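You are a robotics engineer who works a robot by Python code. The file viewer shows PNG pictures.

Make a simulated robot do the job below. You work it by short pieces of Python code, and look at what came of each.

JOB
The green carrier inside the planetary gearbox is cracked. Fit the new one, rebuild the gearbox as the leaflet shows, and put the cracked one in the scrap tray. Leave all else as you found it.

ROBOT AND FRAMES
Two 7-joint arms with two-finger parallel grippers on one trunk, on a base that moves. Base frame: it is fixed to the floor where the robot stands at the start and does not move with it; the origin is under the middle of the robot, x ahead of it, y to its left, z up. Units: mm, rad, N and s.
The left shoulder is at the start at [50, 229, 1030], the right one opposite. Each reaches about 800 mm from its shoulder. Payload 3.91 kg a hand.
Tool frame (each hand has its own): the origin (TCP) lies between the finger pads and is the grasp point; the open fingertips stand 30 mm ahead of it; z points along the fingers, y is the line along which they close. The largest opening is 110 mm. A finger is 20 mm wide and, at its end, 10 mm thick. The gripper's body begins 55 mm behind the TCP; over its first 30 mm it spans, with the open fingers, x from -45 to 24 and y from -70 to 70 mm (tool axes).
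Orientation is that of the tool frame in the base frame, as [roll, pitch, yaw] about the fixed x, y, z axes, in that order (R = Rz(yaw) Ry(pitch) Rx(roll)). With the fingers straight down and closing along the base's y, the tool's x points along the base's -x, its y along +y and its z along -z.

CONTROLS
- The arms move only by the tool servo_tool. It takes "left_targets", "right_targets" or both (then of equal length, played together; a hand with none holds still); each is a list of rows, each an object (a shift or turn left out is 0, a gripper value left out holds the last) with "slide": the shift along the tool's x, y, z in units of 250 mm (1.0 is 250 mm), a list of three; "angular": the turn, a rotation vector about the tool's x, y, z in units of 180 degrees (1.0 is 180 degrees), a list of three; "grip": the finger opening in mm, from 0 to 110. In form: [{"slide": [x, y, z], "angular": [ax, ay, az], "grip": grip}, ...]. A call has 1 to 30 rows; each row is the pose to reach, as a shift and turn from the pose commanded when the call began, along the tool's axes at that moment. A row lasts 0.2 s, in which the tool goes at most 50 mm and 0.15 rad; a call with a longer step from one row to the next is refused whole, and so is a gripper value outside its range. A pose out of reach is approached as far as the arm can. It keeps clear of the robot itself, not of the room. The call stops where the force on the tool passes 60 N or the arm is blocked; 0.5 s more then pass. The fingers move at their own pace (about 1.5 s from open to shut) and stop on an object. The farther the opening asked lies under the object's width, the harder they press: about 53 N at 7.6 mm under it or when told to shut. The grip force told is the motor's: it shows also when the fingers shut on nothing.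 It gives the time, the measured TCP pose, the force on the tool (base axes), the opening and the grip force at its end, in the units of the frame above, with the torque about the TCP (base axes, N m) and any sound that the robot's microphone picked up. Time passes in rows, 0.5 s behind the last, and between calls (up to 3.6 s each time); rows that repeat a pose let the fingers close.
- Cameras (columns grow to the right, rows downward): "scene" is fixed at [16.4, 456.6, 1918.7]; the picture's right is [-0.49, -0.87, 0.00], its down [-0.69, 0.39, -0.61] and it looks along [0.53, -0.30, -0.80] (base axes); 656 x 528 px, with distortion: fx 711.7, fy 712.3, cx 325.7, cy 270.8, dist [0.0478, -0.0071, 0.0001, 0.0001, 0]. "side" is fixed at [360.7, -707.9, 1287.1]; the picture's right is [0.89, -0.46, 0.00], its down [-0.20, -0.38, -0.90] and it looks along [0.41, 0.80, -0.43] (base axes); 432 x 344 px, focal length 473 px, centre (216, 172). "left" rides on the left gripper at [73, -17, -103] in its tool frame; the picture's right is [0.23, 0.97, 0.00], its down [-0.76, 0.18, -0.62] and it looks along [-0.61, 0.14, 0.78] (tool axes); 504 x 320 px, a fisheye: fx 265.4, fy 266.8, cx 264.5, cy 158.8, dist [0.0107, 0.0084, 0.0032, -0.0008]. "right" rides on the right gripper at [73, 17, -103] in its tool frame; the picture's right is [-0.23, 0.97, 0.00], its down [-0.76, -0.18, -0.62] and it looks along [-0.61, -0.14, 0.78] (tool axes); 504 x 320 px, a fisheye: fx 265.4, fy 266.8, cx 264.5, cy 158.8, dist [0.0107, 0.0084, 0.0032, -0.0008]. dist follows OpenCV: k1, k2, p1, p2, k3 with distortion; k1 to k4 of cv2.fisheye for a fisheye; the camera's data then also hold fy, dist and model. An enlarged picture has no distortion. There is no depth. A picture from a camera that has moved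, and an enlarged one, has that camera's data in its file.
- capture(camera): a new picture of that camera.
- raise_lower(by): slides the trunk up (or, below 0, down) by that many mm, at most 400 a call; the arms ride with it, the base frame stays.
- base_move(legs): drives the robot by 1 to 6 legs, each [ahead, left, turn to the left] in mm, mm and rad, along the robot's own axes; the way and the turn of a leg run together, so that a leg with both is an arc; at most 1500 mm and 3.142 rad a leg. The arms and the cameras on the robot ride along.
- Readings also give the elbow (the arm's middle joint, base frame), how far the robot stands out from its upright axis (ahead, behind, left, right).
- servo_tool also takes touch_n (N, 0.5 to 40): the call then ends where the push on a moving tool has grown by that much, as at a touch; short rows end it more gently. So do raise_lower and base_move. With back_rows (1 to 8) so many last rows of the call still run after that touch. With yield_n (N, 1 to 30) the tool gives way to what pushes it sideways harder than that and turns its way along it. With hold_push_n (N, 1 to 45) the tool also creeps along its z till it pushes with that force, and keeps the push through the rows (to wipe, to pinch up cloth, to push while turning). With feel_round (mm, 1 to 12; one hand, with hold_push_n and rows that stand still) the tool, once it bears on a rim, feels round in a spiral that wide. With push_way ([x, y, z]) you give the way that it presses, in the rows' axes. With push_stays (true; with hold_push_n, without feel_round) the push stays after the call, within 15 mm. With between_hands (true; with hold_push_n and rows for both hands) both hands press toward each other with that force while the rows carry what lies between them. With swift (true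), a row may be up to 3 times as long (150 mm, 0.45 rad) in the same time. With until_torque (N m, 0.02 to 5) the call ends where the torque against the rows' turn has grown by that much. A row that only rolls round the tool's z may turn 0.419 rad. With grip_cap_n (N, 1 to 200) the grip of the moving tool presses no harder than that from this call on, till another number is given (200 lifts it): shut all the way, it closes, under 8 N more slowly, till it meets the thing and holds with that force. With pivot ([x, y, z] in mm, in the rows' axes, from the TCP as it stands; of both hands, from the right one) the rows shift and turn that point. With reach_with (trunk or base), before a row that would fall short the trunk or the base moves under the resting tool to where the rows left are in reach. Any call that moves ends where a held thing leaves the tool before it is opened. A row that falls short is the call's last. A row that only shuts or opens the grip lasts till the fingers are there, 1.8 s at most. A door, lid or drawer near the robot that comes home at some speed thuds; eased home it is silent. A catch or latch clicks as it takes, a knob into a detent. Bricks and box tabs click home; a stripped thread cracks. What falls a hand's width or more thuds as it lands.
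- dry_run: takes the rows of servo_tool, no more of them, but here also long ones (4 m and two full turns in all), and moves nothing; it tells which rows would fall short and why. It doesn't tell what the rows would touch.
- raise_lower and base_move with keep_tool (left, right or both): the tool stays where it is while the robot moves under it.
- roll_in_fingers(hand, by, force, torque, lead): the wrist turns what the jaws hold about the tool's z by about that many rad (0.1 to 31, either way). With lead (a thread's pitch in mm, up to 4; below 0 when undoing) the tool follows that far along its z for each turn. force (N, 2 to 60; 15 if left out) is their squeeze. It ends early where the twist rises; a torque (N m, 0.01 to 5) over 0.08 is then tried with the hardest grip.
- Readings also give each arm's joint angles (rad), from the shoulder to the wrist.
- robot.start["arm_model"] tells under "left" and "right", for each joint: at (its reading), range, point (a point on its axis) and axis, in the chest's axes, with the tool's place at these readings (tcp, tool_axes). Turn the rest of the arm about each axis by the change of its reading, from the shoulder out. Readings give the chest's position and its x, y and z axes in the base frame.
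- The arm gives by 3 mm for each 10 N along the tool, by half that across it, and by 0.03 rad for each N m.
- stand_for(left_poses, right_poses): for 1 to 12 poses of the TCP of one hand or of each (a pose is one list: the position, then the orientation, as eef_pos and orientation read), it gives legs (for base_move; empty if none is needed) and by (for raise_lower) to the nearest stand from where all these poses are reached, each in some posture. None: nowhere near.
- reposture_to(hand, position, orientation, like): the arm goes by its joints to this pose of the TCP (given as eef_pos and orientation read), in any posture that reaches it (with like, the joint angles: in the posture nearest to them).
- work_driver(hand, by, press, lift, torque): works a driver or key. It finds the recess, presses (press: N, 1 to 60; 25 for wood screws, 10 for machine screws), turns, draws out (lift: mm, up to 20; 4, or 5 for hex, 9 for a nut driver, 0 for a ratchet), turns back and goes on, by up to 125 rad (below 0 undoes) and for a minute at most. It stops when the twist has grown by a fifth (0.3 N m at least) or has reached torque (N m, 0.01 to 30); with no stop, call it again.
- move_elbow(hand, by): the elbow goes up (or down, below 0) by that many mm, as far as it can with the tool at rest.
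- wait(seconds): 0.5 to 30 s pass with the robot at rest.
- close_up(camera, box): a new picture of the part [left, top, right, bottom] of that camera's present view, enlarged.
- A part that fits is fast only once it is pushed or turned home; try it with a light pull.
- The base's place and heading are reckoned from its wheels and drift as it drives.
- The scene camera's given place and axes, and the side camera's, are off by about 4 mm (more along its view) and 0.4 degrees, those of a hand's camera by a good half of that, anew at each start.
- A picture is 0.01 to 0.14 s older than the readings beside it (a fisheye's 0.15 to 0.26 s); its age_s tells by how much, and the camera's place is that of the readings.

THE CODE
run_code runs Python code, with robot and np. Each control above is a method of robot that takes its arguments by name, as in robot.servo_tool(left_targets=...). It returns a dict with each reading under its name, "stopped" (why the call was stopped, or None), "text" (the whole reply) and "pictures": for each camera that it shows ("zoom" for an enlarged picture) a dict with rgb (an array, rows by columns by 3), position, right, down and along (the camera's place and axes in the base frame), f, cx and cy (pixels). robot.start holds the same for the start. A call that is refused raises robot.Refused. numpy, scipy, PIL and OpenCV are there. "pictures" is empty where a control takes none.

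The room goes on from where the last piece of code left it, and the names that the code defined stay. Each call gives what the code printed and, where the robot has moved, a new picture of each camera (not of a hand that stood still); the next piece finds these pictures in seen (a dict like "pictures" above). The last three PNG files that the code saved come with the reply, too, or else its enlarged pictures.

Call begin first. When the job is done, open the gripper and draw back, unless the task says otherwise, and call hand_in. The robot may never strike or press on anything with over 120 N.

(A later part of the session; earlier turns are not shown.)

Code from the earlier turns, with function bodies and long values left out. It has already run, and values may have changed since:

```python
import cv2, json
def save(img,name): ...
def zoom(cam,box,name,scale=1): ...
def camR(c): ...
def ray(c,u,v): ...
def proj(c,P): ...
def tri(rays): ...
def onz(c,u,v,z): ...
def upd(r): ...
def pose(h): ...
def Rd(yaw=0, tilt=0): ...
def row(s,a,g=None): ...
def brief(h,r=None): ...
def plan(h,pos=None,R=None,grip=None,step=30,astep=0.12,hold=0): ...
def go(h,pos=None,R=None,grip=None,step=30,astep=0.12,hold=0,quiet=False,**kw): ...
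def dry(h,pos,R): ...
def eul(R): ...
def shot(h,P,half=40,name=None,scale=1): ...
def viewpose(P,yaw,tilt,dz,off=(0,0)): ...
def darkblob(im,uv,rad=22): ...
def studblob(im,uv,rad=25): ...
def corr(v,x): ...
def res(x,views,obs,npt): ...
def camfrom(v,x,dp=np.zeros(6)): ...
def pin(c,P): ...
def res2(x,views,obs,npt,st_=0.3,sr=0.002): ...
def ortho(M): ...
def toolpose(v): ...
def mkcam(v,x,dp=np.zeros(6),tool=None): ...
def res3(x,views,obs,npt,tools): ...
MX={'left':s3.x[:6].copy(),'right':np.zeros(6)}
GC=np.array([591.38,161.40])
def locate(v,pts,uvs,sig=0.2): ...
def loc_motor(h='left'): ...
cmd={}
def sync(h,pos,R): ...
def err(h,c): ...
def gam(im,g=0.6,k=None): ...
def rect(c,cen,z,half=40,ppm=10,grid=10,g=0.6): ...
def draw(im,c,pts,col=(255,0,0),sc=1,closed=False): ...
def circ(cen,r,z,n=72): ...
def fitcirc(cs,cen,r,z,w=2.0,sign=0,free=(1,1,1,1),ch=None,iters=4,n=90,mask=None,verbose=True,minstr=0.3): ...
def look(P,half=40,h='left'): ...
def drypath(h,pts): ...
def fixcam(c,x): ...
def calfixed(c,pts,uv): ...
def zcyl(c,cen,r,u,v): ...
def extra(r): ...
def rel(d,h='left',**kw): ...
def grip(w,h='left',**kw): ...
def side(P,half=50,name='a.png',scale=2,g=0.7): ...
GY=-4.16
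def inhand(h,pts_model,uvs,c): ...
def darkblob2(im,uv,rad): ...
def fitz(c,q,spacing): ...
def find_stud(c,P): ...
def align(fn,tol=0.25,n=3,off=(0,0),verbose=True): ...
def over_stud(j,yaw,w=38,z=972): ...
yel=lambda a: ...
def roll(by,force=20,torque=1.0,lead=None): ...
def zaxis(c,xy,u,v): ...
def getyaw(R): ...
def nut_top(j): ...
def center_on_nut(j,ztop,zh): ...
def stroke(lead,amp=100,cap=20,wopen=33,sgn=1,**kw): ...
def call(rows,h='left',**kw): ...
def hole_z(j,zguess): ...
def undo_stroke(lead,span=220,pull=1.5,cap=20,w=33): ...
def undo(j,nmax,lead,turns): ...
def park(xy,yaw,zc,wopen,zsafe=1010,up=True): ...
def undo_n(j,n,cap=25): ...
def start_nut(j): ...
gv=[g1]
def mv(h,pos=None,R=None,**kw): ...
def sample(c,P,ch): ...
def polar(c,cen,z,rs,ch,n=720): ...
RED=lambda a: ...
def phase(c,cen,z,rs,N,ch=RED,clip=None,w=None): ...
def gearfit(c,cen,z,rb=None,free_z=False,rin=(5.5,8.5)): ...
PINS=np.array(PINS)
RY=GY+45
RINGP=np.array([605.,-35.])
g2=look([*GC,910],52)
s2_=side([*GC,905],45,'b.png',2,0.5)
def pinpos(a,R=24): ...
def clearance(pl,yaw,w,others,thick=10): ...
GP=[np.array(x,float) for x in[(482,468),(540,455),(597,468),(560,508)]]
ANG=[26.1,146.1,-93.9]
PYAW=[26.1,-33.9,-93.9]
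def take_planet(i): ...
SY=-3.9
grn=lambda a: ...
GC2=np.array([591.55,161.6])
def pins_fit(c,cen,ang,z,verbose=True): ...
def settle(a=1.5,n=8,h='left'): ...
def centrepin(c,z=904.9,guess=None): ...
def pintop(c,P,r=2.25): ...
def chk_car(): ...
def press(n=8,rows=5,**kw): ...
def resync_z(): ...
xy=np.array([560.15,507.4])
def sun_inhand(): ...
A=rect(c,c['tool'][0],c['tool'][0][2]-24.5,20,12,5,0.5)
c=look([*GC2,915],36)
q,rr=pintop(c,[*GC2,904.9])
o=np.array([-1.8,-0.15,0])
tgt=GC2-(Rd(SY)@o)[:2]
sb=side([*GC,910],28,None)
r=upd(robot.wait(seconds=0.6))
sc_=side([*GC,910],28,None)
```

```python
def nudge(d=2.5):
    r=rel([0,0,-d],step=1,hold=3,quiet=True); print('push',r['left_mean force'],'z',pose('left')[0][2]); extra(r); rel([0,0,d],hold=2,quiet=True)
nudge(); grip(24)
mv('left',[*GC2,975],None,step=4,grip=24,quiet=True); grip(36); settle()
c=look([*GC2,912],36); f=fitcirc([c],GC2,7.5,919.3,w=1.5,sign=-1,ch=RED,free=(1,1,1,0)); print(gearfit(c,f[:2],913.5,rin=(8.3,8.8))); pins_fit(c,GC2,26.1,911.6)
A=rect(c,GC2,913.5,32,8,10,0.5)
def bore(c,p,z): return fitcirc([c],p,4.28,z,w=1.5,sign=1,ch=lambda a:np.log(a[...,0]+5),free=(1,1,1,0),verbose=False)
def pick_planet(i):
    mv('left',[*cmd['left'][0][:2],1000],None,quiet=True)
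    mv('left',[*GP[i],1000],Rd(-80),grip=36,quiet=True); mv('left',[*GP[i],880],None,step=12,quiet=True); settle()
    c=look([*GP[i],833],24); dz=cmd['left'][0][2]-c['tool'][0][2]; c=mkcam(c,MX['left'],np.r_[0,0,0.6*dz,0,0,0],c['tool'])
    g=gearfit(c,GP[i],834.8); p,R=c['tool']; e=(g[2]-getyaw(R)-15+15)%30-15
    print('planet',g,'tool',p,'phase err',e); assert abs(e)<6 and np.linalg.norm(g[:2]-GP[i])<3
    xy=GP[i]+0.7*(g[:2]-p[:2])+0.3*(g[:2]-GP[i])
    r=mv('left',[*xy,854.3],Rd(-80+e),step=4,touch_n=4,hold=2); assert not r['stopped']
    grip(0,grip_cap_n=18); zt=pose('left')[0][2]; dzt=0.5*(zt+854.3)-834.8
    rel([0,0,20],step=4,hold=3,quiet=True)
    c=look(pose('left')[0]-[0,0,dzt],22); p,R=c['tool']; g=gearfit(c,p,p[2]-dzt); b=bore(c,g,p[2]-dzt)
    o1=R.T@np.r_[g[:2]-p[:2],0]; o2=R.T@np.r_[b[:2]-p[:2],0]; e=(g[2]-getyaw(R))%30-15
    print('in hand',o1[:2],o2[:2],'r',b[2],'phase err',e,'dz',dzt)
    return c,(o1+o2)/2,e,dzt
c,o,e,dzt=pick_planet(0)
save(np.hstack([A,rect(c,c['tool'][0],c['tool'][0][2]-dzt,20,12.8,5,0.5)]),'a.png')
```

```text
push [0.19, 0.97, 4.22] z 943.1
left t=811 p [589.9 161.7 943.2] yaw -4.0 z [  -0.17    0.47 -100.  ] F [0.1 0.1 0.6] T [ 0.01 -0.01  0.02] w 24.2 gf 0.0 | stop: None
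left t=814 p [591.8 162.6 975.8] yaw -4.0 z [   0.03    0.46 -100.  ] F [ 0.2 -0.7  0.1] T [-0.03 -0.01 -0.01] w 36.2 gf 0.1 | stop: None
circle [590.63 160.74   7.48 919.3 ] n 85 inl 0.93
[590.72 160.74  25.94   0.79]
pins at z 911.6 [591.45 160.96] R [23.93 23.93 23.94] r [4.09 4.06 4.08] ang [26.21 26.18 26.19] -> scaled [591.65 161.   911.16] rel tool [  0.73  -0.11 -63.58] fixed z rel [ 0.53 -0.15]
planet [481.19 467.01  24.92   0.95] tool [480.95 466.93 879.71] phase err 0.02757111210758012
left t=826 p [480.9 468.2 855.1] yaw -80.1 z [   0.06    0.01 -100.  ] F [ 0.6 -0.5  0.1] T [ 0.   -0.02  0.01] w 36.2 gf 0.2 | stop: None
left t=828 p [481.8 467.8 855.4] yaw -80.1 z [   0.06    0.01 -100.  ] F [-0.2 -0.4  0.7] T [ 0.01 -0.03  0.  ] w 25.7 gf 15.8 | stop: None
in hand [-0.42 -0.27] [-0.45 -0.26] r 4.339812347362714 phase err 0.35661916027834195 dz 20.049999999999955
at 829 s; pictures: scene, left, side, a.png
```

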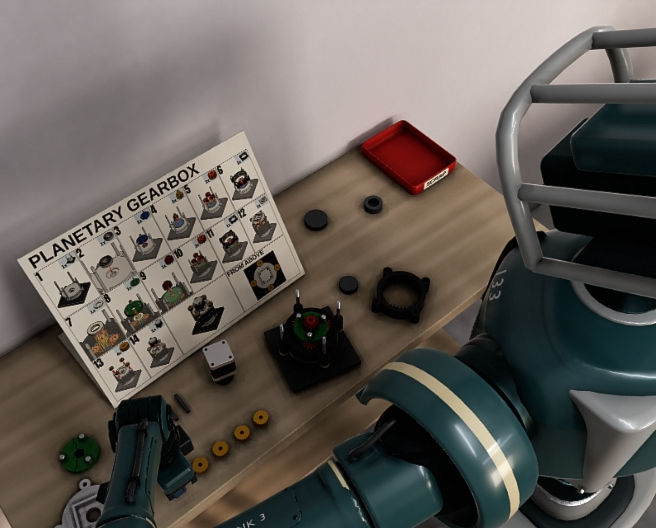

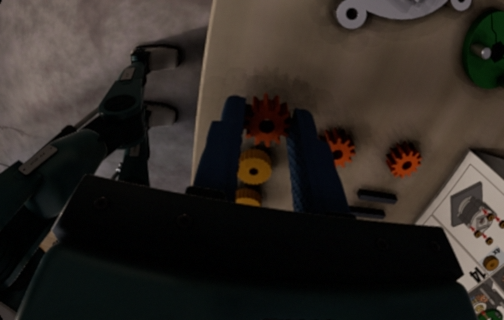

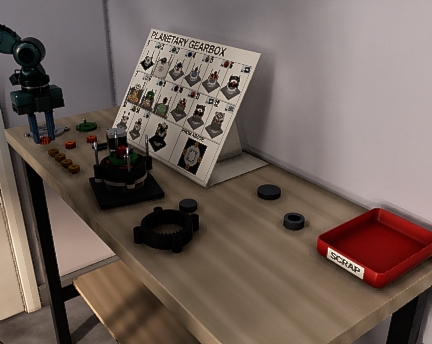

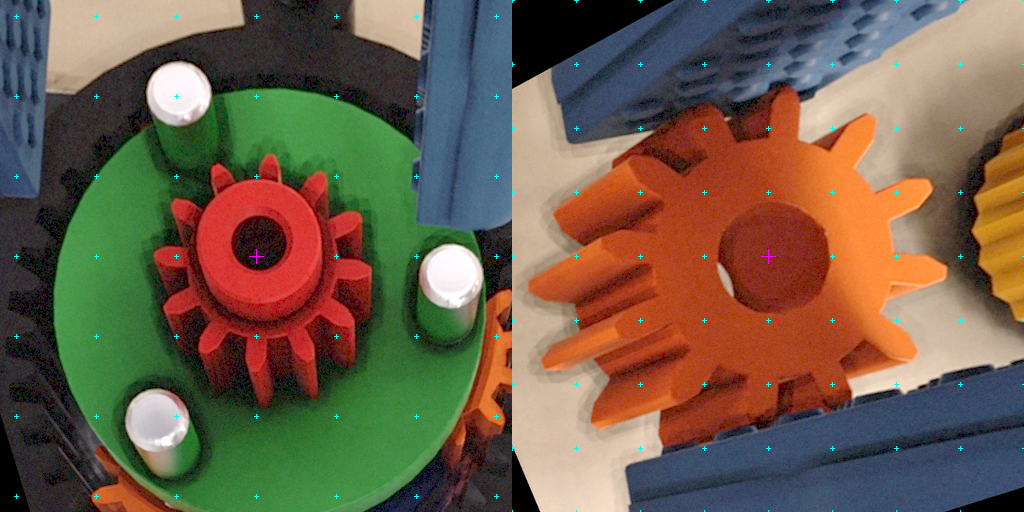

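```python
CC=[np.array([591.49,161.68]),np.array([591.45,160.96])]
def put_planet(i,o,e,dzt):
    yaw=PYAW[i]+0.05-e; a=np.radians(ANG[i]+0.1); off=24*np.array([np.cos(a),np.sin(a)])
    tgt=np.mean(CC,0)+off-(Rd(yaw)@o)[:2]
    mv('left',[*cmd['left'][0][:2],1000],None,quiet=True)
    mv('left',[*tgt,1000],Rd(yaw),quiet=True); mv('left',[*tgt,982],None,step=8,quiet=True); settle()
    c=look([*(GC2+off*0.5),912],42); nog=lambda a:np.log(0.5*(a[...,1]+a[...,2])*0+a[...,2]+4)
    f=fitcirc([c],np.mean(CC,0)+off,4.05,911.5,w=1.5,sign=-1,ch=nog,free=(1,1,1,0)); p=c['tool'][0]; print('tool',p,'cmd',cmd['left'][0],'pin-gear',f[:2]-p[:2]-(Rd(yaw)@o)[:2])
    if abs(f[2]-4.07)<0.15:
        CC.append(f[:2]-off); tgt=np.mean(CC,0)+off-(Rd(yaw)@o)[:2]
    zs=899+dzt+14.5
    mv('left',[*tgt,zs+17.5],None,step=5,quiet=True); settle(1.2); print('before',pose('left')[0],tgt)
    r=mv('left',[*tgt,zs-3.5],None,step=1.0,touch_n=3)
    print('seat expected',zs); return c,r,pose('left')[0][2]-zs
c,r,miss=put_planet(0,o,e,dzt)
save(gam(c['rgb']),'a.png'); side([*GC,910],35,'b.png',1.5,0.5)
```

```text
circle [614.17 172.15   4.1  911.5 ] n 83 inl 1.00
tool [612.44 172.18 982.28] cmd [612.5  171.97 982.  ] pin-gear [1.23 0.02]
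before [613.4 172.1 951.1] [612.89 172.05]
left t=846 p [611.2 171.3 933.4] yaw 25.6 z [   0.02    0.19 -100.  ] F [-0.3  1.1  0.2] T [0.03 0.   0.01] w 25.7 gf 15.5 | stop: stopped in row 21 (left hand): the force on the tool changed by as much as was asked; the commanded pose now lies on the row's line, as far along as the tool got
seat expected 933.55
at 846 s; pictures: scene, left, side, a.png, b.png
```

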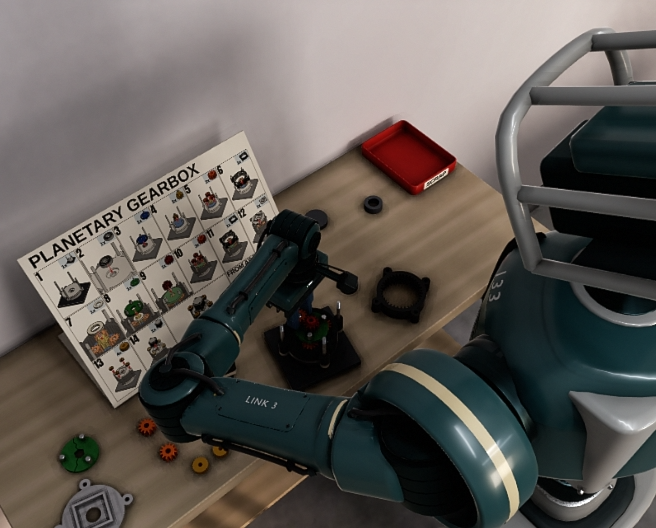

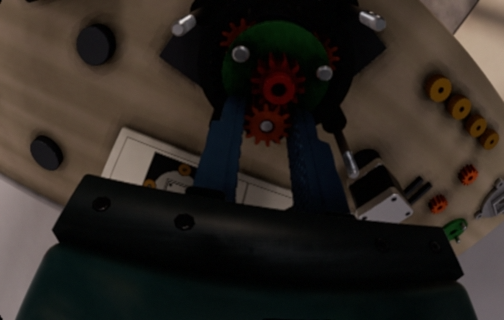

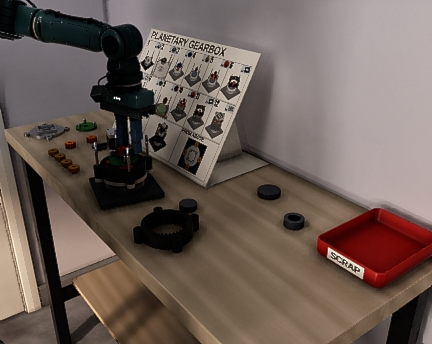

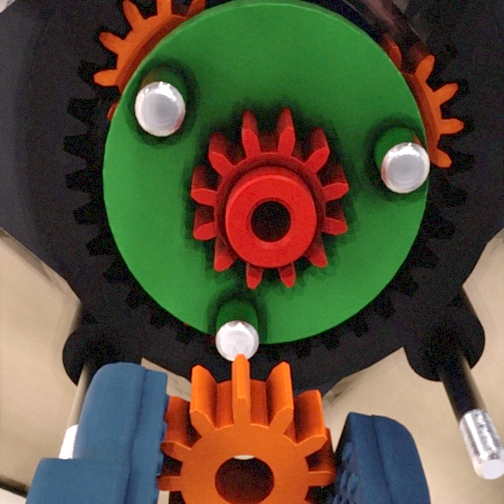

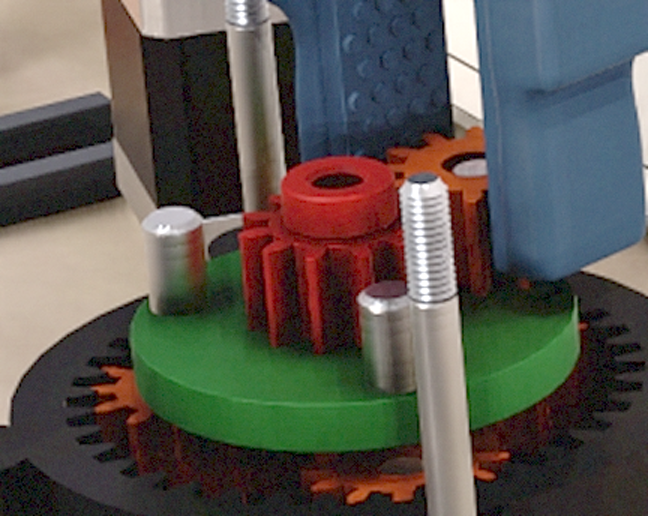

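```python
def release_planet():
    nudge(2.0); grip(35); rel([0,0,25],step=3,quiet=True)
release_planet()
c,o,e,dzt=pick_planet(1); A=gam(c['rgb'])
c,r,miss=put_planet(1,o,e,dzt); print(miss)
save(np.hstack([A,gam(c['rgb'])]),'a.png'); side([*GC,910],35,'b.png',1.5,0.5)
```

```text
push [0.42, -0.07, 3.78] z 932.3
left t=849 p [613.7 171.8 932.5] yaw 25.7 z [   0.02    0.19 -100.  ] F [ 0.2  0.1 -0.3] T [ 0.01 -0.05  0.01] w 34.7 gf 0.0 | stop: None
planet [539.96 453.93  25.26   0.95] tool [540.62 454.69 879.53] phase err 0.41499681786064
left t=862 p [538.8 454.  854.5] yaw -79.6 z [   0.03   -0.5  -100.  ] F [0.3 0.2 0.7] T [0.05 0.02 0.  ] w 35.6 gf 0.1 | stop: None
left t=864 p [538.7 453.5 854.5] yaw -79.6 z [   0.03   -0.5  -100.  ] F [-0.6 -0.2  0.6] T [-0.01 -0.02 -0.02] w 25.8 gf 14.5 | stop: None
in hand [ 0.12 -0.19] [ 0.14 -0.17] r 4.355902553510353 phase err -0.045347444365830825 dz 19.600000000000023
circle [571.55 174.41   4.04 911.5 ] n 90 inl 0.83
tool [572.35 174.01 981.59] cmd [572.12 174.83 982.  ] pin-gear [-0.61  0.48]
before [572.9 173.6 949.4] [572.02 174.74]
left t=881 p [570.9 174.8 932.1] yaw -33.8 z [   0.05   -0.1  -100.  ] F [-0.8 -1.1  0.5] T [ 0.01 -0.02 -0.02] w 25.8 gf 13.8 | stop: stopped in row 21 (left hand): the force on the tool changed by as much as was asked; the commanded pose now lies on the row's line, as far along as the tool got
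seat expected 933.1
-1.0
at 881 s; pictures: scene, left, side, a.png, b.png
```

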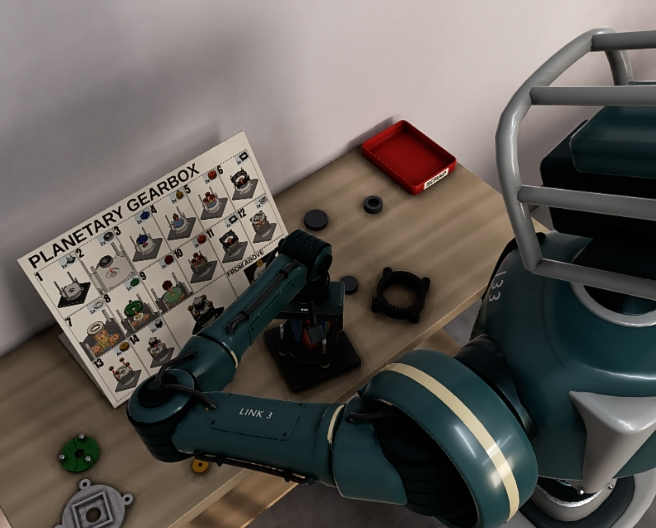

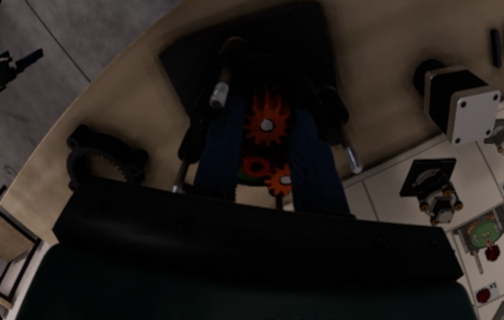

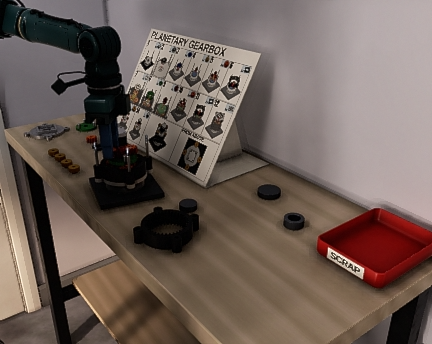

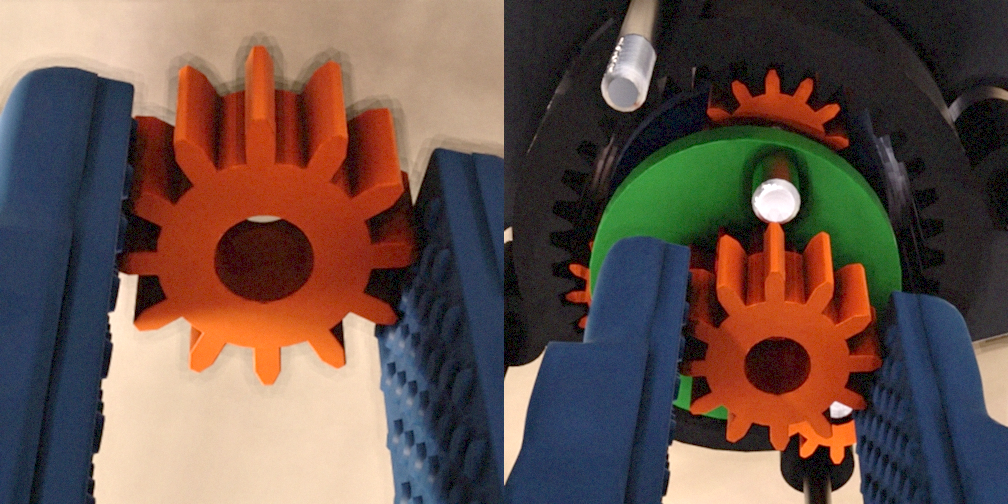

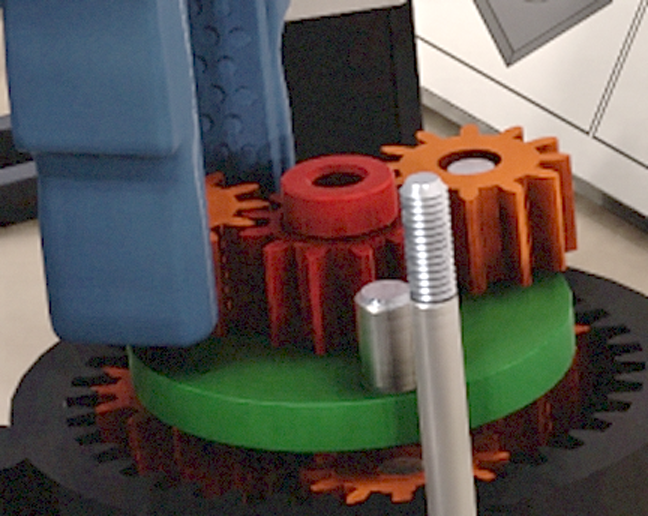

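```python
release_planet()
c,o,e,dzt=pick_planet(2)
c,r,miss=put_planet(2,o,e,dzt); print(miss)
assert abs(miss)<1.8
release_planet()
mv('left',[*cmd['left'][0][:2],1000],None,quiet=True)
mv('left',[*GC,1005],Rd(GY),quiet=True,grip=90); grip(90); mv('left',[GC[0]+5,GC[1],990],Rd(GY,18),step=8,hold=3)
g3=look([*GC,910],52)
def gears_state(c):
    F=np.array([gearfit(c,p,913.5) for p in PINS]); cen=F[:,:2].mean(0)
    print(F,'cen',cen,'ang',np.degrees(np.arctan2(*(F[:,:2]-cen).T[::-1])),'R',np.linalg.norm(F[:,:2]-cen,axis=1),'sun',gearfit(c,cen,913.5,rin=(8.3,8.8)))
gears_state(g2); gears_state(g3)
save(rect(g3,GC,914,50,7,10,0.5),'a.png'); sN=side([*GC,905],45,None)
save(np.hstack([cv2.resize(gam(x['rgb'],0.5),None,fx=1.7,fy=1.7) for x in(s2_,sN)]),'b.png')
```

```text
push [-0.71, 0.33, 4.33] z 931.8
left t=884 p [571.2 174.6 931.9] yaw -33.8 z [   0.22   -0.22 -100.  ] F [ 0.  -0.4  0.1] T [-0.01  0.01 -0.02] w 34.6 gf 0.0 | stop: None
planet [596.95 467.54  24.85   0.95] tool [596.2  467.75 880.05] phase err -0.0076990849087508195
left t=896 p [596.7 468.3 853.2] yaw -80.1 z [   0.27   -0.05 -100.  ] F [-0.2 -1.2  0.5] T [-0.01  0.01 -0.01] w 35.6 gf 0.0 | stop: None
left t=897 p [596.7 468.4 853.2] yaw -80.1 z [   0.27   -0.05 -100.  ] F [0.8 0.2 1.2] T [-0.03 -0.01 -0.03] w 25.4 gf 16.3 | stop: None
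in hand [-0.87 -0.28] [-0.83 -0.23] r 4.308783452121608 phase err 0.01976350767340307 dz 18.950000000000045
circle [590.32 136.93   4.1  911.5 ] n 90 inl 1.00
tool [591.31 137.48 982.02] cmd [590.48 138.2  982.  ] pin-gear [-0.68  0.28]
before [589.6 136.7 950. ] [590.51 138.11]
left t=915 p [591.1 137.2 932.3] yaw -93.9 z [  -0.03    0.4  -100.  ] F [-0.4  0.1 -0.3] T [ 0.01  0.03 -0.01] w 25.4 gf 16.0 | stop: stopped in row 21 (left hand): the force on the tool changed by as much as was asked; the commanded pose now lies on the row's line, as far along as the tool got
seat expected 932.45
-0.15000000000009095
push [0.84, -0.26, 4.22] z 932.0
left t=918 p [590.1 138.4 931.2] yaw -93.9 z [  -0.05    0.2  -100.  ] F [ 0.5 -0.2  1.4] T [-0.01 -0.01  0.02] w 34.5 gf 0.1 | stop: None
left t=924 p [ 591.6  161.9 1005. ] yaw -4.1 z [  -0.1    -0.03 -100.  ] F [-1.   0.  -0.4] T [ 0.   -0.02  0.01] w 89.8 gf 0.1 | stop: None
left t=926 p [594.8 160.7 990.7] yaw -4.1 z [-30.55   1.79 -95.2 ] F [0.1 0.1 0.5] T [ 0.    0.   -0.01] w 89.8 gf 0.0 | stop: None
[[613.15 172.53  10.98   0.87]
 [589.98 138.19  10.96   0.87]
 [571.82 175.32  11.14   0.9 ]] cen [591.65 162.02] ang [ 26.07 -94.   146.14] R [23.93 23.88 23.88] sun [591.84 162.46  26.1    0.76]
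[[612.98 172.37  13.25   0.88]
 [590.88 136.89  11.12   0.89]
 [571.67 173.82  13.     0.91]] cen [591.84 161.03] ang [ 28.23 -92.28 147.62] R [23.99 24.16 23.89] sun [591.95 160.9   27.81   0.73]
at 926 s; pictures: scene, left, side, a.png, b.png
```

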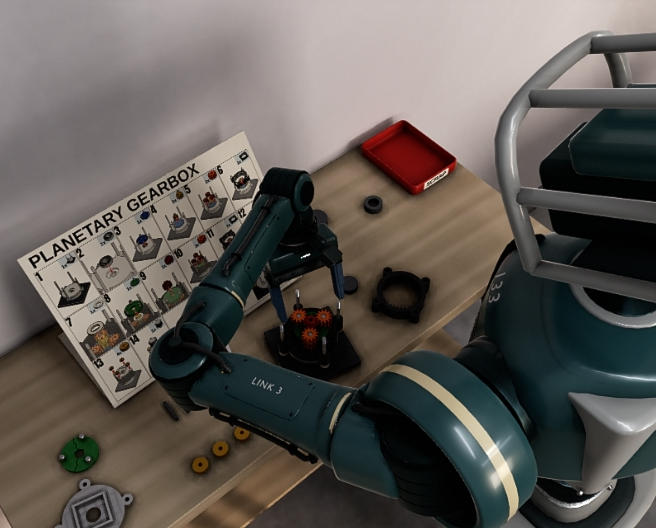

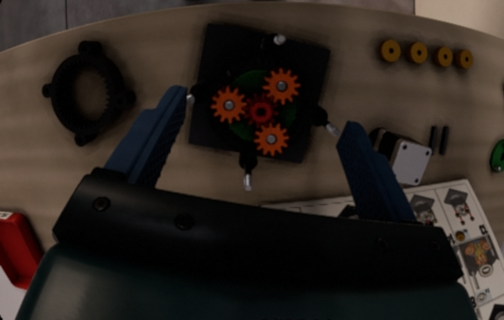

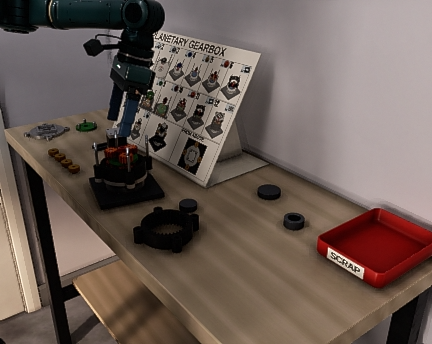

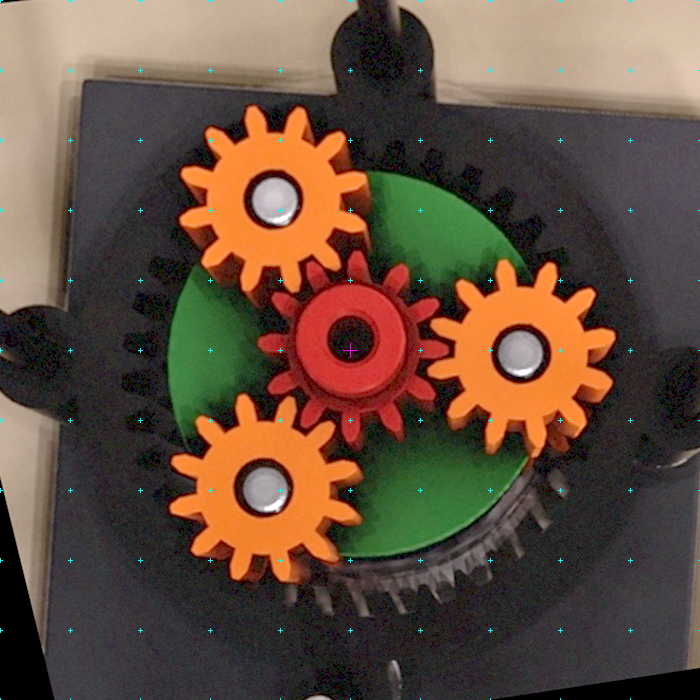

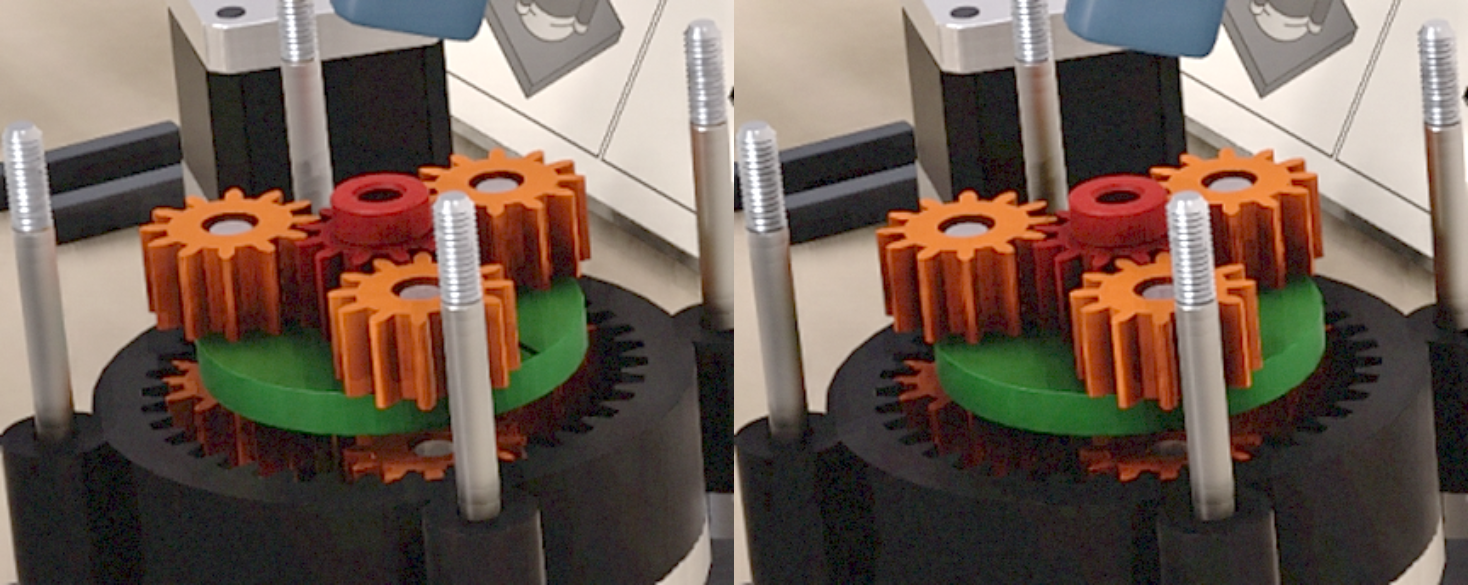

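```python
def ring_err(c,verbose=True):
    F=np.array([gearfit(c,p,913.5) for p in PINS]); cen=F[:,:2].mean(0); ang=np.degrees(np.arctan2(*(F[:,:2]-cen).T[::-1]))
    da=(ang-GY+15)%30-15; dpsi=(F[:,2]-(GY+15)+15)%30-15; e=np.radians(24*da+12*dpsi)
    s=gearfit(c,cen,913.5,rin=(8.3,8.8))
    print('carrier',da,'planet',dpsi,'sun %.2f'%((s[2]-GY+15)%30-15),'ring mismatch mm',e,'cen',cen); return e,cen
ring_err(g2); ring_err(g3)
def turn_sun(deg,cen):
    mv('left',[*cen,1000],Rd(SY),grip=22,quiet=True); grip(22)
    mv('left',[*cen,952],None,step=8,quiet=True); settle()
    r=mv('left',[*cen,945.2],None,step=1.5,touch_n=3,hold=2); assert not r['stopped']
    grip(0,grip_cap_n=10)
    mv('left',None,Rd(SY+deg),astep=0.02,hold=3)
    grip(22); mv('left',[*cen,985],None,step=5,quiet=True); grip(70); mv('left',[GC[0]+5,GC[1],990],Rd(GY,18),step=8,hold=3,quiet=True)
    return look([*GC,910],52)
g4=turn_sun(8.5,np.array([591.7,161.2])); e,cen=ring_err(g4)
save(rect(g4,GC,914,50,7,10,0.5),'a.png')
```

```text
carrier [0.23 0.16 0.3 ] planet [0.14 0.12 0.3 ] sun 0.26 ring mismatch mm [0.13 0.09 0.19] cen [591.65 162.02]
carrier [2.39 1.88 1.78] planet [2.41 0.28 2.16] sun 1.97 ring mismatch mm [1.51 0.84 1.2 ] cen [591.84 161.03]
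left t=928 p [591.2 161.3 999.8] yaw -4.2 z [   0.23    0.34 -100.  ] F [-0.2  0.2  0. ] T [ 0.01  0.   -0.03] w 57.1 gf 0.0 | stop: None
left t=934 p [592.1 160.9 945.6] yaw -3.9 z [   0.42    0.23 -100.  ] F [ 0.6 -0.5  0. ] T [0.03 0.02 0.02] w 22.4 gf 0.0 | stop: None
left t=935 p [592.1 161.  945.6] yaw -3.8 z [   0.42    0.23 -100.  ] F [-0.5 -0.5  0.3] T [0.01 0.02 0.01] w 13.3 gf 10.7 | stop: None
left t=937 p [591.8 162.  946. ] yaw 4.5 z [   0.22   -0.24 -100.  ] F [-0.6  0.5  0.4] T [0.03 0.   0.  ] w 13.3 gf 10.9 | stop: None
left t=938 p [591.8 162.1 946. ] yaw 4.5 z [   0.22   -0.24 -100.  ] F [0.6 0.4 0.6] T [-0.02 -0.01  0.01] w 22.3 gf 0.2 | stop: None
left t=942 p [592.8 161.2 985.5] yaw 4.5 z [   0.22   -0.24 -100.  ] F [-1.1  0.2  0.3] T [0.01 0.01 0.03] w 69.9 gf 0.1 | stop: None
carrier [ 1.66  2.15 -1.43] planet [ -1.61   0.13 -14.71] sun 9.42 ring mismatch mm [ 0.36  0.93 -3.68] cen [591.91 162.18]
at 943 s; pictures: scene, left, side, a.png
```

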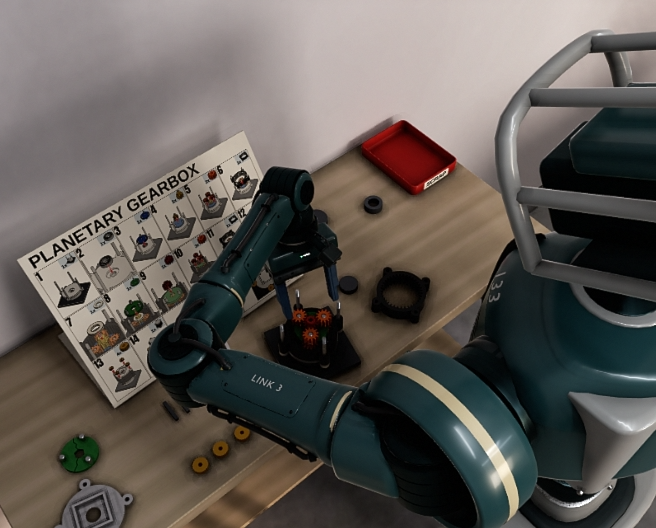

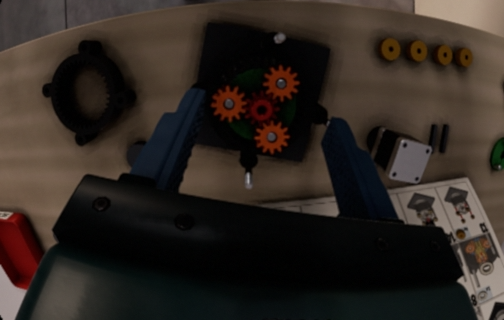

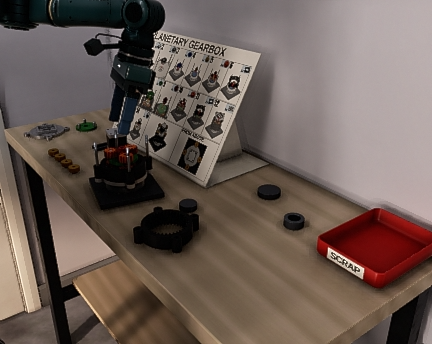

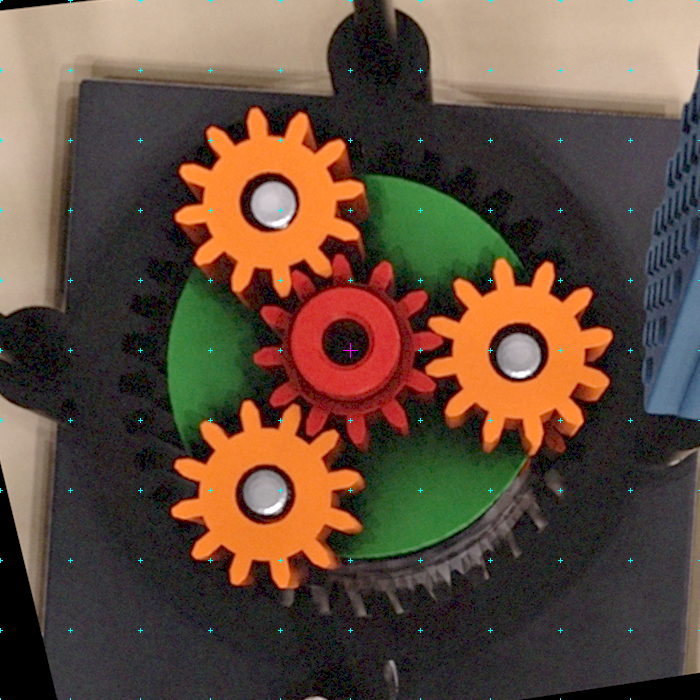

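```python
def ring_err(c):
    G0=[fitcirc([c],pinpos(a+1.5),4.28,913.5,w=2.0,sign=1,ch=lambda a:a[...,0]-a[...,2],free=(1,1,1,0),verbose=False) for a in(26.1,-93.9,146.1)]
    F=np.array([gearfit(c,p,913.5) for p in G0]); cen=F[:,:2].mean(0); ang=np.degrees(np.arctan2(*(F[:,:2]-cen).T[::-1]))
    da=(ang-GY+15)%30-15; dpsi=(F[:,2]-(GY+15)+15)%30-15; e=np.radians(24*da+12*dpsi)
    s=gearfit(c,cen,913.5,rin=(8.3,8.8))
    print('carrier',da,'planet',dpsi,'sun %.2f'%((s[2]-GY+15)%30-15),'ring mismatch mm',e,'cen',cen,'q',F[:,3]); return e,cen
e,cen=ring_err(g4)
# width of planet teeth and ring gaps, from the picture of the gearbox as found
cen0=[591.6,162.05]
for r_ in(11.5,12,12.5,13,13.5):
    t,v=polar(gv[0],PINS[1],913.5,[r_],lambda a:a[...,0]-a[...,2]); print('planet r',r_,'tooth width %.2f'%((v>0.6*np.nanmax(v)).mean()*2*np.pi*r_/12))
for r_ in(35,36,37,38):
    t,v=polar(gv[2],[591.62,161.64],914,[r_-.2,r_,r_+.2],lambda a:cv2.GaussianBlur(a.mean(2),(0,0),0.8),n=3600); v=v.mean(0); d=np.degrees(t); k=(d>160)&(d<250)
    ph=((d[k]-GY)%10); prof=np.array([v[k][(ph>=i*.5)&(ph<i*.5+.5)].mean() for i in range(20)]); print('ring r',r_,'tooth width %.2f'%((prof>(prof.max()+prof.min())/2).mean()*2*np.pi*r_/36),prof.round(0))
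```

```text
carrier [3.13 3.17 3.47] planet [-1.61  0.13  0.29] sun 9.62 ring mismatch mm [0.98 1.35 1.51] cen [591.45 161.24] q [0.87 0.89 0.9 ]
planet r 11.5 tooth width 2.22
planet r 12 tooth width 1.92
planet r 12.5 tooth width 1.58
planet r 13 tooth width 1.21
planet r 13.5 tooth width 0.86
ring r 35 tooth width 1.83 [2. 1. 1. 1. 1. 1. 1. 2. 2. 2. 3. 3. 2. 2. 1. 1. 1. 1. 2. 2.]
ring r 36 tooth width 1.57 [8. 7. 5. 2. 1. 1. 1. 1. 1. 1. 1. 1. 1. 1. 1. 2. 4. 6. 8. 9.]
ring r 37 tooth width 2.58 [9. 9. 8. 5. 2. 1. 1. 1. 1. 1. 1. 1. 1. 1. 2. 4. 7. 8. 9. 9.]
ring r 38 tooth width 2.98 [9. 8. 8. 7. 4. 2. 1. 1. 1. 1. 1. 1. 1. 2. 4. 7. 8. 9. 9. 9.]
at 943 s; pictures: none, as the robot has not moved
```

```python
def turn_sun(deg,cen):
    mv('left',[*cen,1000],Rd(SY),grip=22,quiet=True); grip(22); grip(22)
    mv('left',[*cen,952],None,step=8,quiet=True)
    r=mv('left',[*cen,945.2],None,step=1.5,touch_n=3,hold=1); assert not r['stopped']
    settle(1.0)
    grip(0,grip_cap_n=10); rel([0,0,1.5],step=0.5,quiet=True)
    mv('left',None,Rd(SY+deg),astep=0.012,hold=2); rel([0,0,-1.5],step=0.5,hold=1,quiet=True)
    grip(22); mv('left',[*cen,985],None,step=5,quiet=True); grip(70); mv('left',[GC[0]+5,GC[1],990],Rd(GY,18),step=8,hold=3,quiet=True)
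    return look([*GC,910],52)
g5=turn_sun(6.5,np.array([591.6,161.3])); e,cen=ring_err(g5)
save(rect(g5,GC,914,50,7,10,0.5),'a.png')
```

```text
left t=945 p [ 592.3  162.4 1002. ] yaw -3.8 z [  -0.21   -0.15 -100.  ] F [ 0.4 -0.6  0. ] T [-0.01  0.01  0.01] w 35.7 gf 0.0 | stop: None
left t=946 p [ 592.2  162.4 1002. ] yaw -3.8 z [  -0.21   -0.15 -100.  ] F [0.4 0.3 0.8] T [0.02 0.04 0.  ] w 23.9 gf 0.0 | stop: None
left t=949 p [592.1 162.3 945. ] yaw -3.8 z [  -0.4    -0.03 -100.  ] F [ 0.   0.7 -0.5] T [-0.02  0.01  0.  ] w 21.5 gf 0.0 | stop: None
left t=953 p [592.  162.7 944.5] yaw -3.8 z [  -0.4    -0.03 -100.  ] F [-0.3 -0.3 -0.4] T [0.01 0.03 0.03] w 14.2 gf 7.2 | stop: None
left t=956 p [591.3 161.7 945.2] yaw 2.4 z [  -0.59   -0.18 -100.  ] F [ 0.  -0.5 -0.3] T [ 0.    0.07 -0.01] w 14.2 gf 6.9 | stop: None
left t=958 p [591.4 161.9 944.7] yaw 2.4 z [  -0.4    -0.08 -100.  ] F [ 0.2  0.8 -0.1] T [0.02 0.01 0.02] w 21.9 gf 0.0 | stop: None
left t=962 p [590.6 161.9 986. ] yaw 2.4 z [  -0.4    -0.08 -100.  ] F [0.1 0.2 0.8] T [-0.03 -0.01 -0.02] w 69.9 gf 0.0 | stop: None
carrier [3.58 3.97 4.07] planet [-6.19  0.25 -1.07] sun 13.84 ring mismatch mm [0.2  1.71 1.48] cen [592.54 160.75] q [0.87 0.89 0.9 ]
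at 963 s; pictures: scene, side, a.png
```

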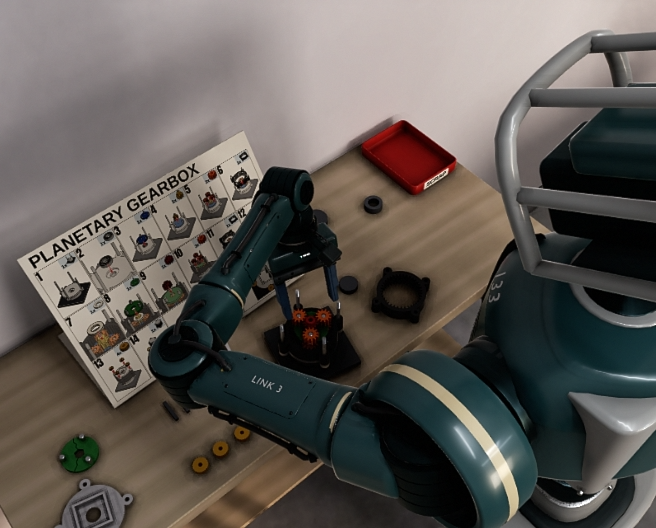

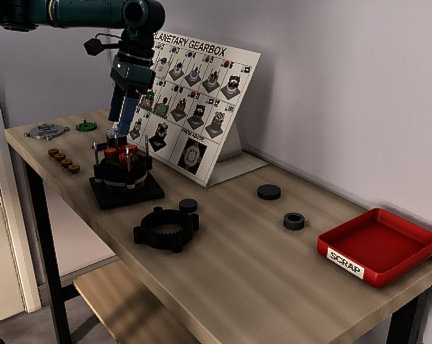

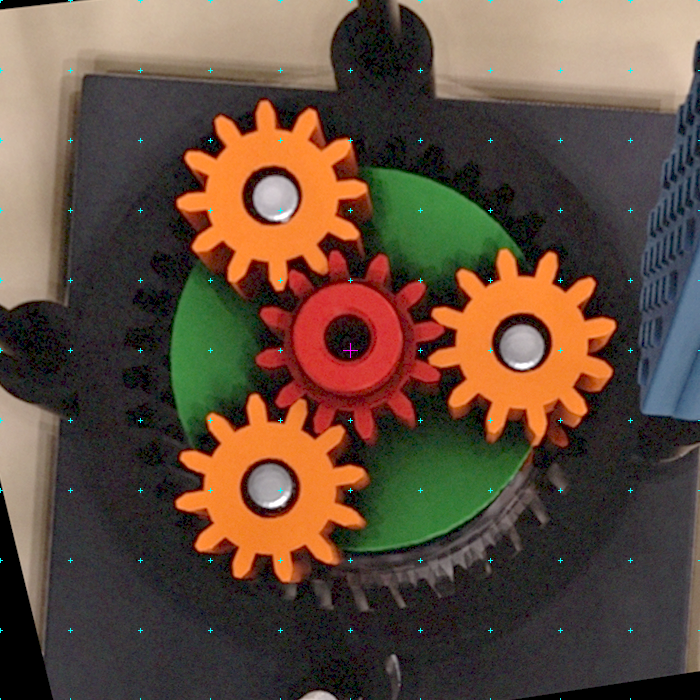

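```python
def turn_sun(deg,cen):
    mv('left',[*cen,1000],Rd(SY),grip=22,quiet=True); grip(22); grip(22)
    mv('left',[*cen,952],None,step=8,quiet=True)
    r=mv('left',[*cen,945.2],None,step=1.5,touch_n=3,hold=1); assert not r['stopped']
    settle(1.0)
    grip(0,grip_cap_n=10)
    mv('left',None,Rd(SY+deg),astep=0.012,hold=2)
    grip(22); mv('left',[*cen,985],None,step=5,quiet=True); grip(70); mv('left',[GC[0]+5,GC[1],990],Rd(GY,18),step=8,hold=3,quiet=True)
    return look([*GC,910],52)
g6=turn_sun(6.0,np.array([591.3,161.2])); e,cen=ring_err(g6)
save(rect(g6,GC,914,50,7,10,0.5),'a.png')
```

```text
left t=966 p [591.4 161.8 999.5] yaw -3.6 z [   0.38   -0.28 -100.  ] F [ 0.7  0.2 -0.2] T [-0.03  0.    0.02] w 35.0 gf 0.0 | stop: None
left t=966 p [591.3 161.7 999.5] yaw -3.6 z [   0.38   -0.28 -100.  ] F [-0.4  0.3  0.5] T [ 0.    0.02 -0.02] w 23.0 gf 0.0 | stop: None
left t=969 p [592.3 161.8 945.1] yaw -3.6 z [   0.38   -0.28 -100.  ] F [-0.1  0.   0.1] T [ 0.01 -0.03  0.  ] w 21.7 gf 0.1 | stop: None
left t=973 p [589.6 160.2 944.3] yaw -3.6 z [   0.38   -0.28 -100.  ] F [ 0.6  0.1 -0.2] T [ 0.02 -0.02 -0.04] w 13.6 gf 7.9 | stop: None
left t=975 p [590.1 160.  944.5] yaw 1.9 z [  -0.19   -0.17 -100.  ] F [ 0.1 -0.6 -0.6] T [-0.03  0.02 -0.01] w 13.6 gf 7.1 | stop: None
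left t=976 p [590.1 160.  944.5] yaw 1.9 z [  -0.19   -0.17 -100.  ] F [0.7 0.4 0. ] T [0.02 0.02 0.03] w 22.2 gf 0.1 | stop: None
left t=979 p [591.9 159.5 985.5] yaw 1.9 z [   0.01   -0.16 -100.  ] F [-0.4  0.  -0.4] T [-0.04  0.03  0.02] w 69.5 gf 0.0 | stop: None
carrier [4.39 4.52 4.59] planet [-5.55 -4.   -5.03] sun -12.82 ring mismatch mm [0.68 1.06 0.87] cen [592.25 161.11] q [0.87 0.89 0.9 ]
at 981 s; pictures: scene, side, a.png
```

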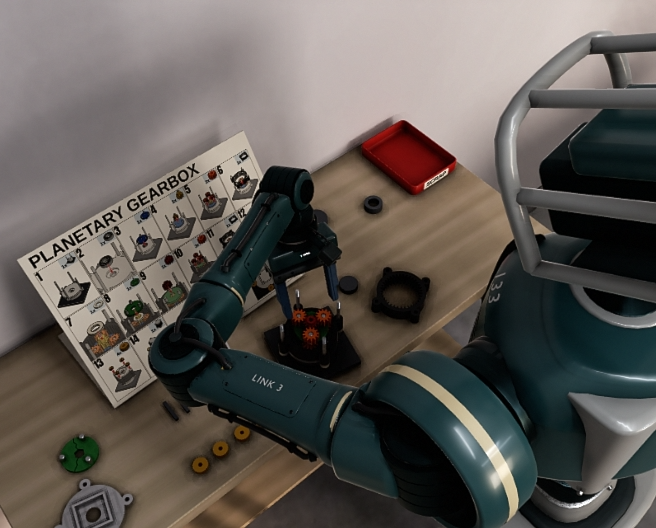

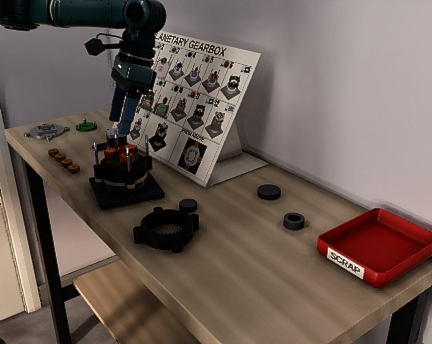

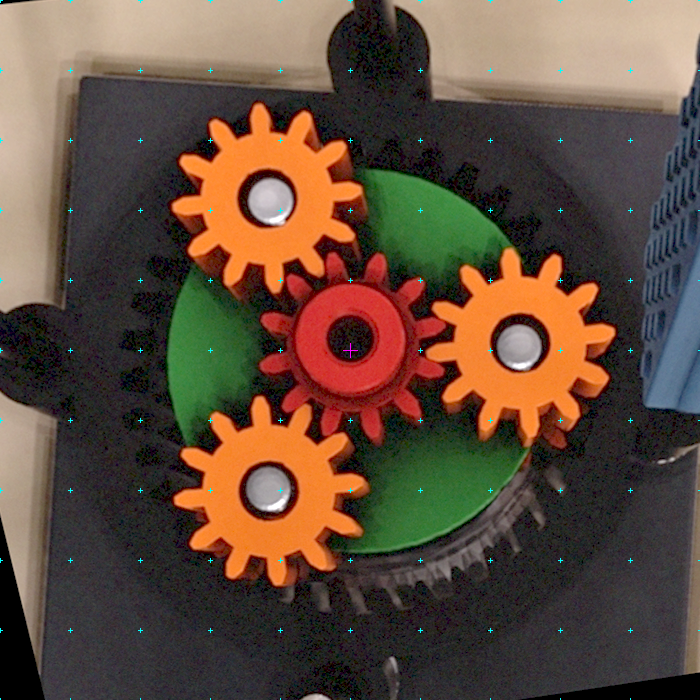

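```python
g7=turn_sun(5.5,np.array([591.6,161.4])); e,cen=ring_err(g7)
save(rect(g7,GC,914,50,7,10,0.5),'a.png')
mv('left',[*GC,1010],Rd(GY),quiet=True,grip=106)
mv('left',[*RINGP,1010],Rd(RY),quiet=True,grip=106); mv('left',[*RINGP,915],None,step=12,quiet=True); settle()
rg2=look([*RINGP,846],66); save(rect(rg2,RINGP,846.3,66,6,10,0.45),'b.png'); print(rg2['tool'][0],getyaw(rg2['tool'][1]))
```

```text
left t=984 p [591.4 161.8 999.4] yaw -3.9 z [  -0.     -0.06 -100.  ] F [ 0.5 -0.2  0.1] T [ 0.02 -0.01  0.02] w 32.4 gf 0.0 | stop: None
left t=984 p [591.4 161.7 999.5] yaw -3.9 z [  -0.     -0.06 -100.  ] F [ 0.6  0.6 -0.1] T [0.04 0.01 0.02] w 23.6 gf 0.0 | stop: None
left t=987 p [592.5 161.3 945.1] yaw -3.8 z [   0.2     0.03 -100.  ] F [ 0.1  0.8 -0.6] T [ 0.02  0.01 -0.03] w 22.3 gf 0.0 | stop: None
left t=991 p [592.5 161.4 945. ] yaw -3.8 z [   0.2     0.03 -100.  ] F [ 0.5  0.1 -0.4] T [-0.04 -0.03  0.03] w 14.3 gf 10.6 | stop: None
left t=993 p [591.9 161.4 944.9] yaw 1.8 z [   0.3    -0.15 -100.  ] F [-0.5 -0.4 -0.5] T [-0.06 -0.04  0.  ] w 14.3 gf 10.5 | stop: None
left t=994 p [591.9 161.4 944.9] yaw 1.8 z [   0.3    -0.15 -100.  ] F [ 0.4 -0.4  0. ] T [ 0.    0.   -0.03] w 22.1 gf 0.0 | stop: None
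left t=998 p [592.3 161.6 985.4] yaw 1.8 z [   0.3    -0.15 -100.  ] F [-0.4  0.6 -0.6] T [-0.01 -0.03 -0.02] w 69.8 gf 0.2 | stop: None
carrier [4.17 4.26 4.63] planet [-9.94 -5.06 -9.43] sun -9.56 ring mismatch mm [-0.34  0.73 -0.04] cen [592.63 159.89] q [0.87 0.89 0.9 ]
[605.46 -35.21 914.95] 40.78886298213999
at 1006 s; pictures: scene, left, side, a.png, b.png
```

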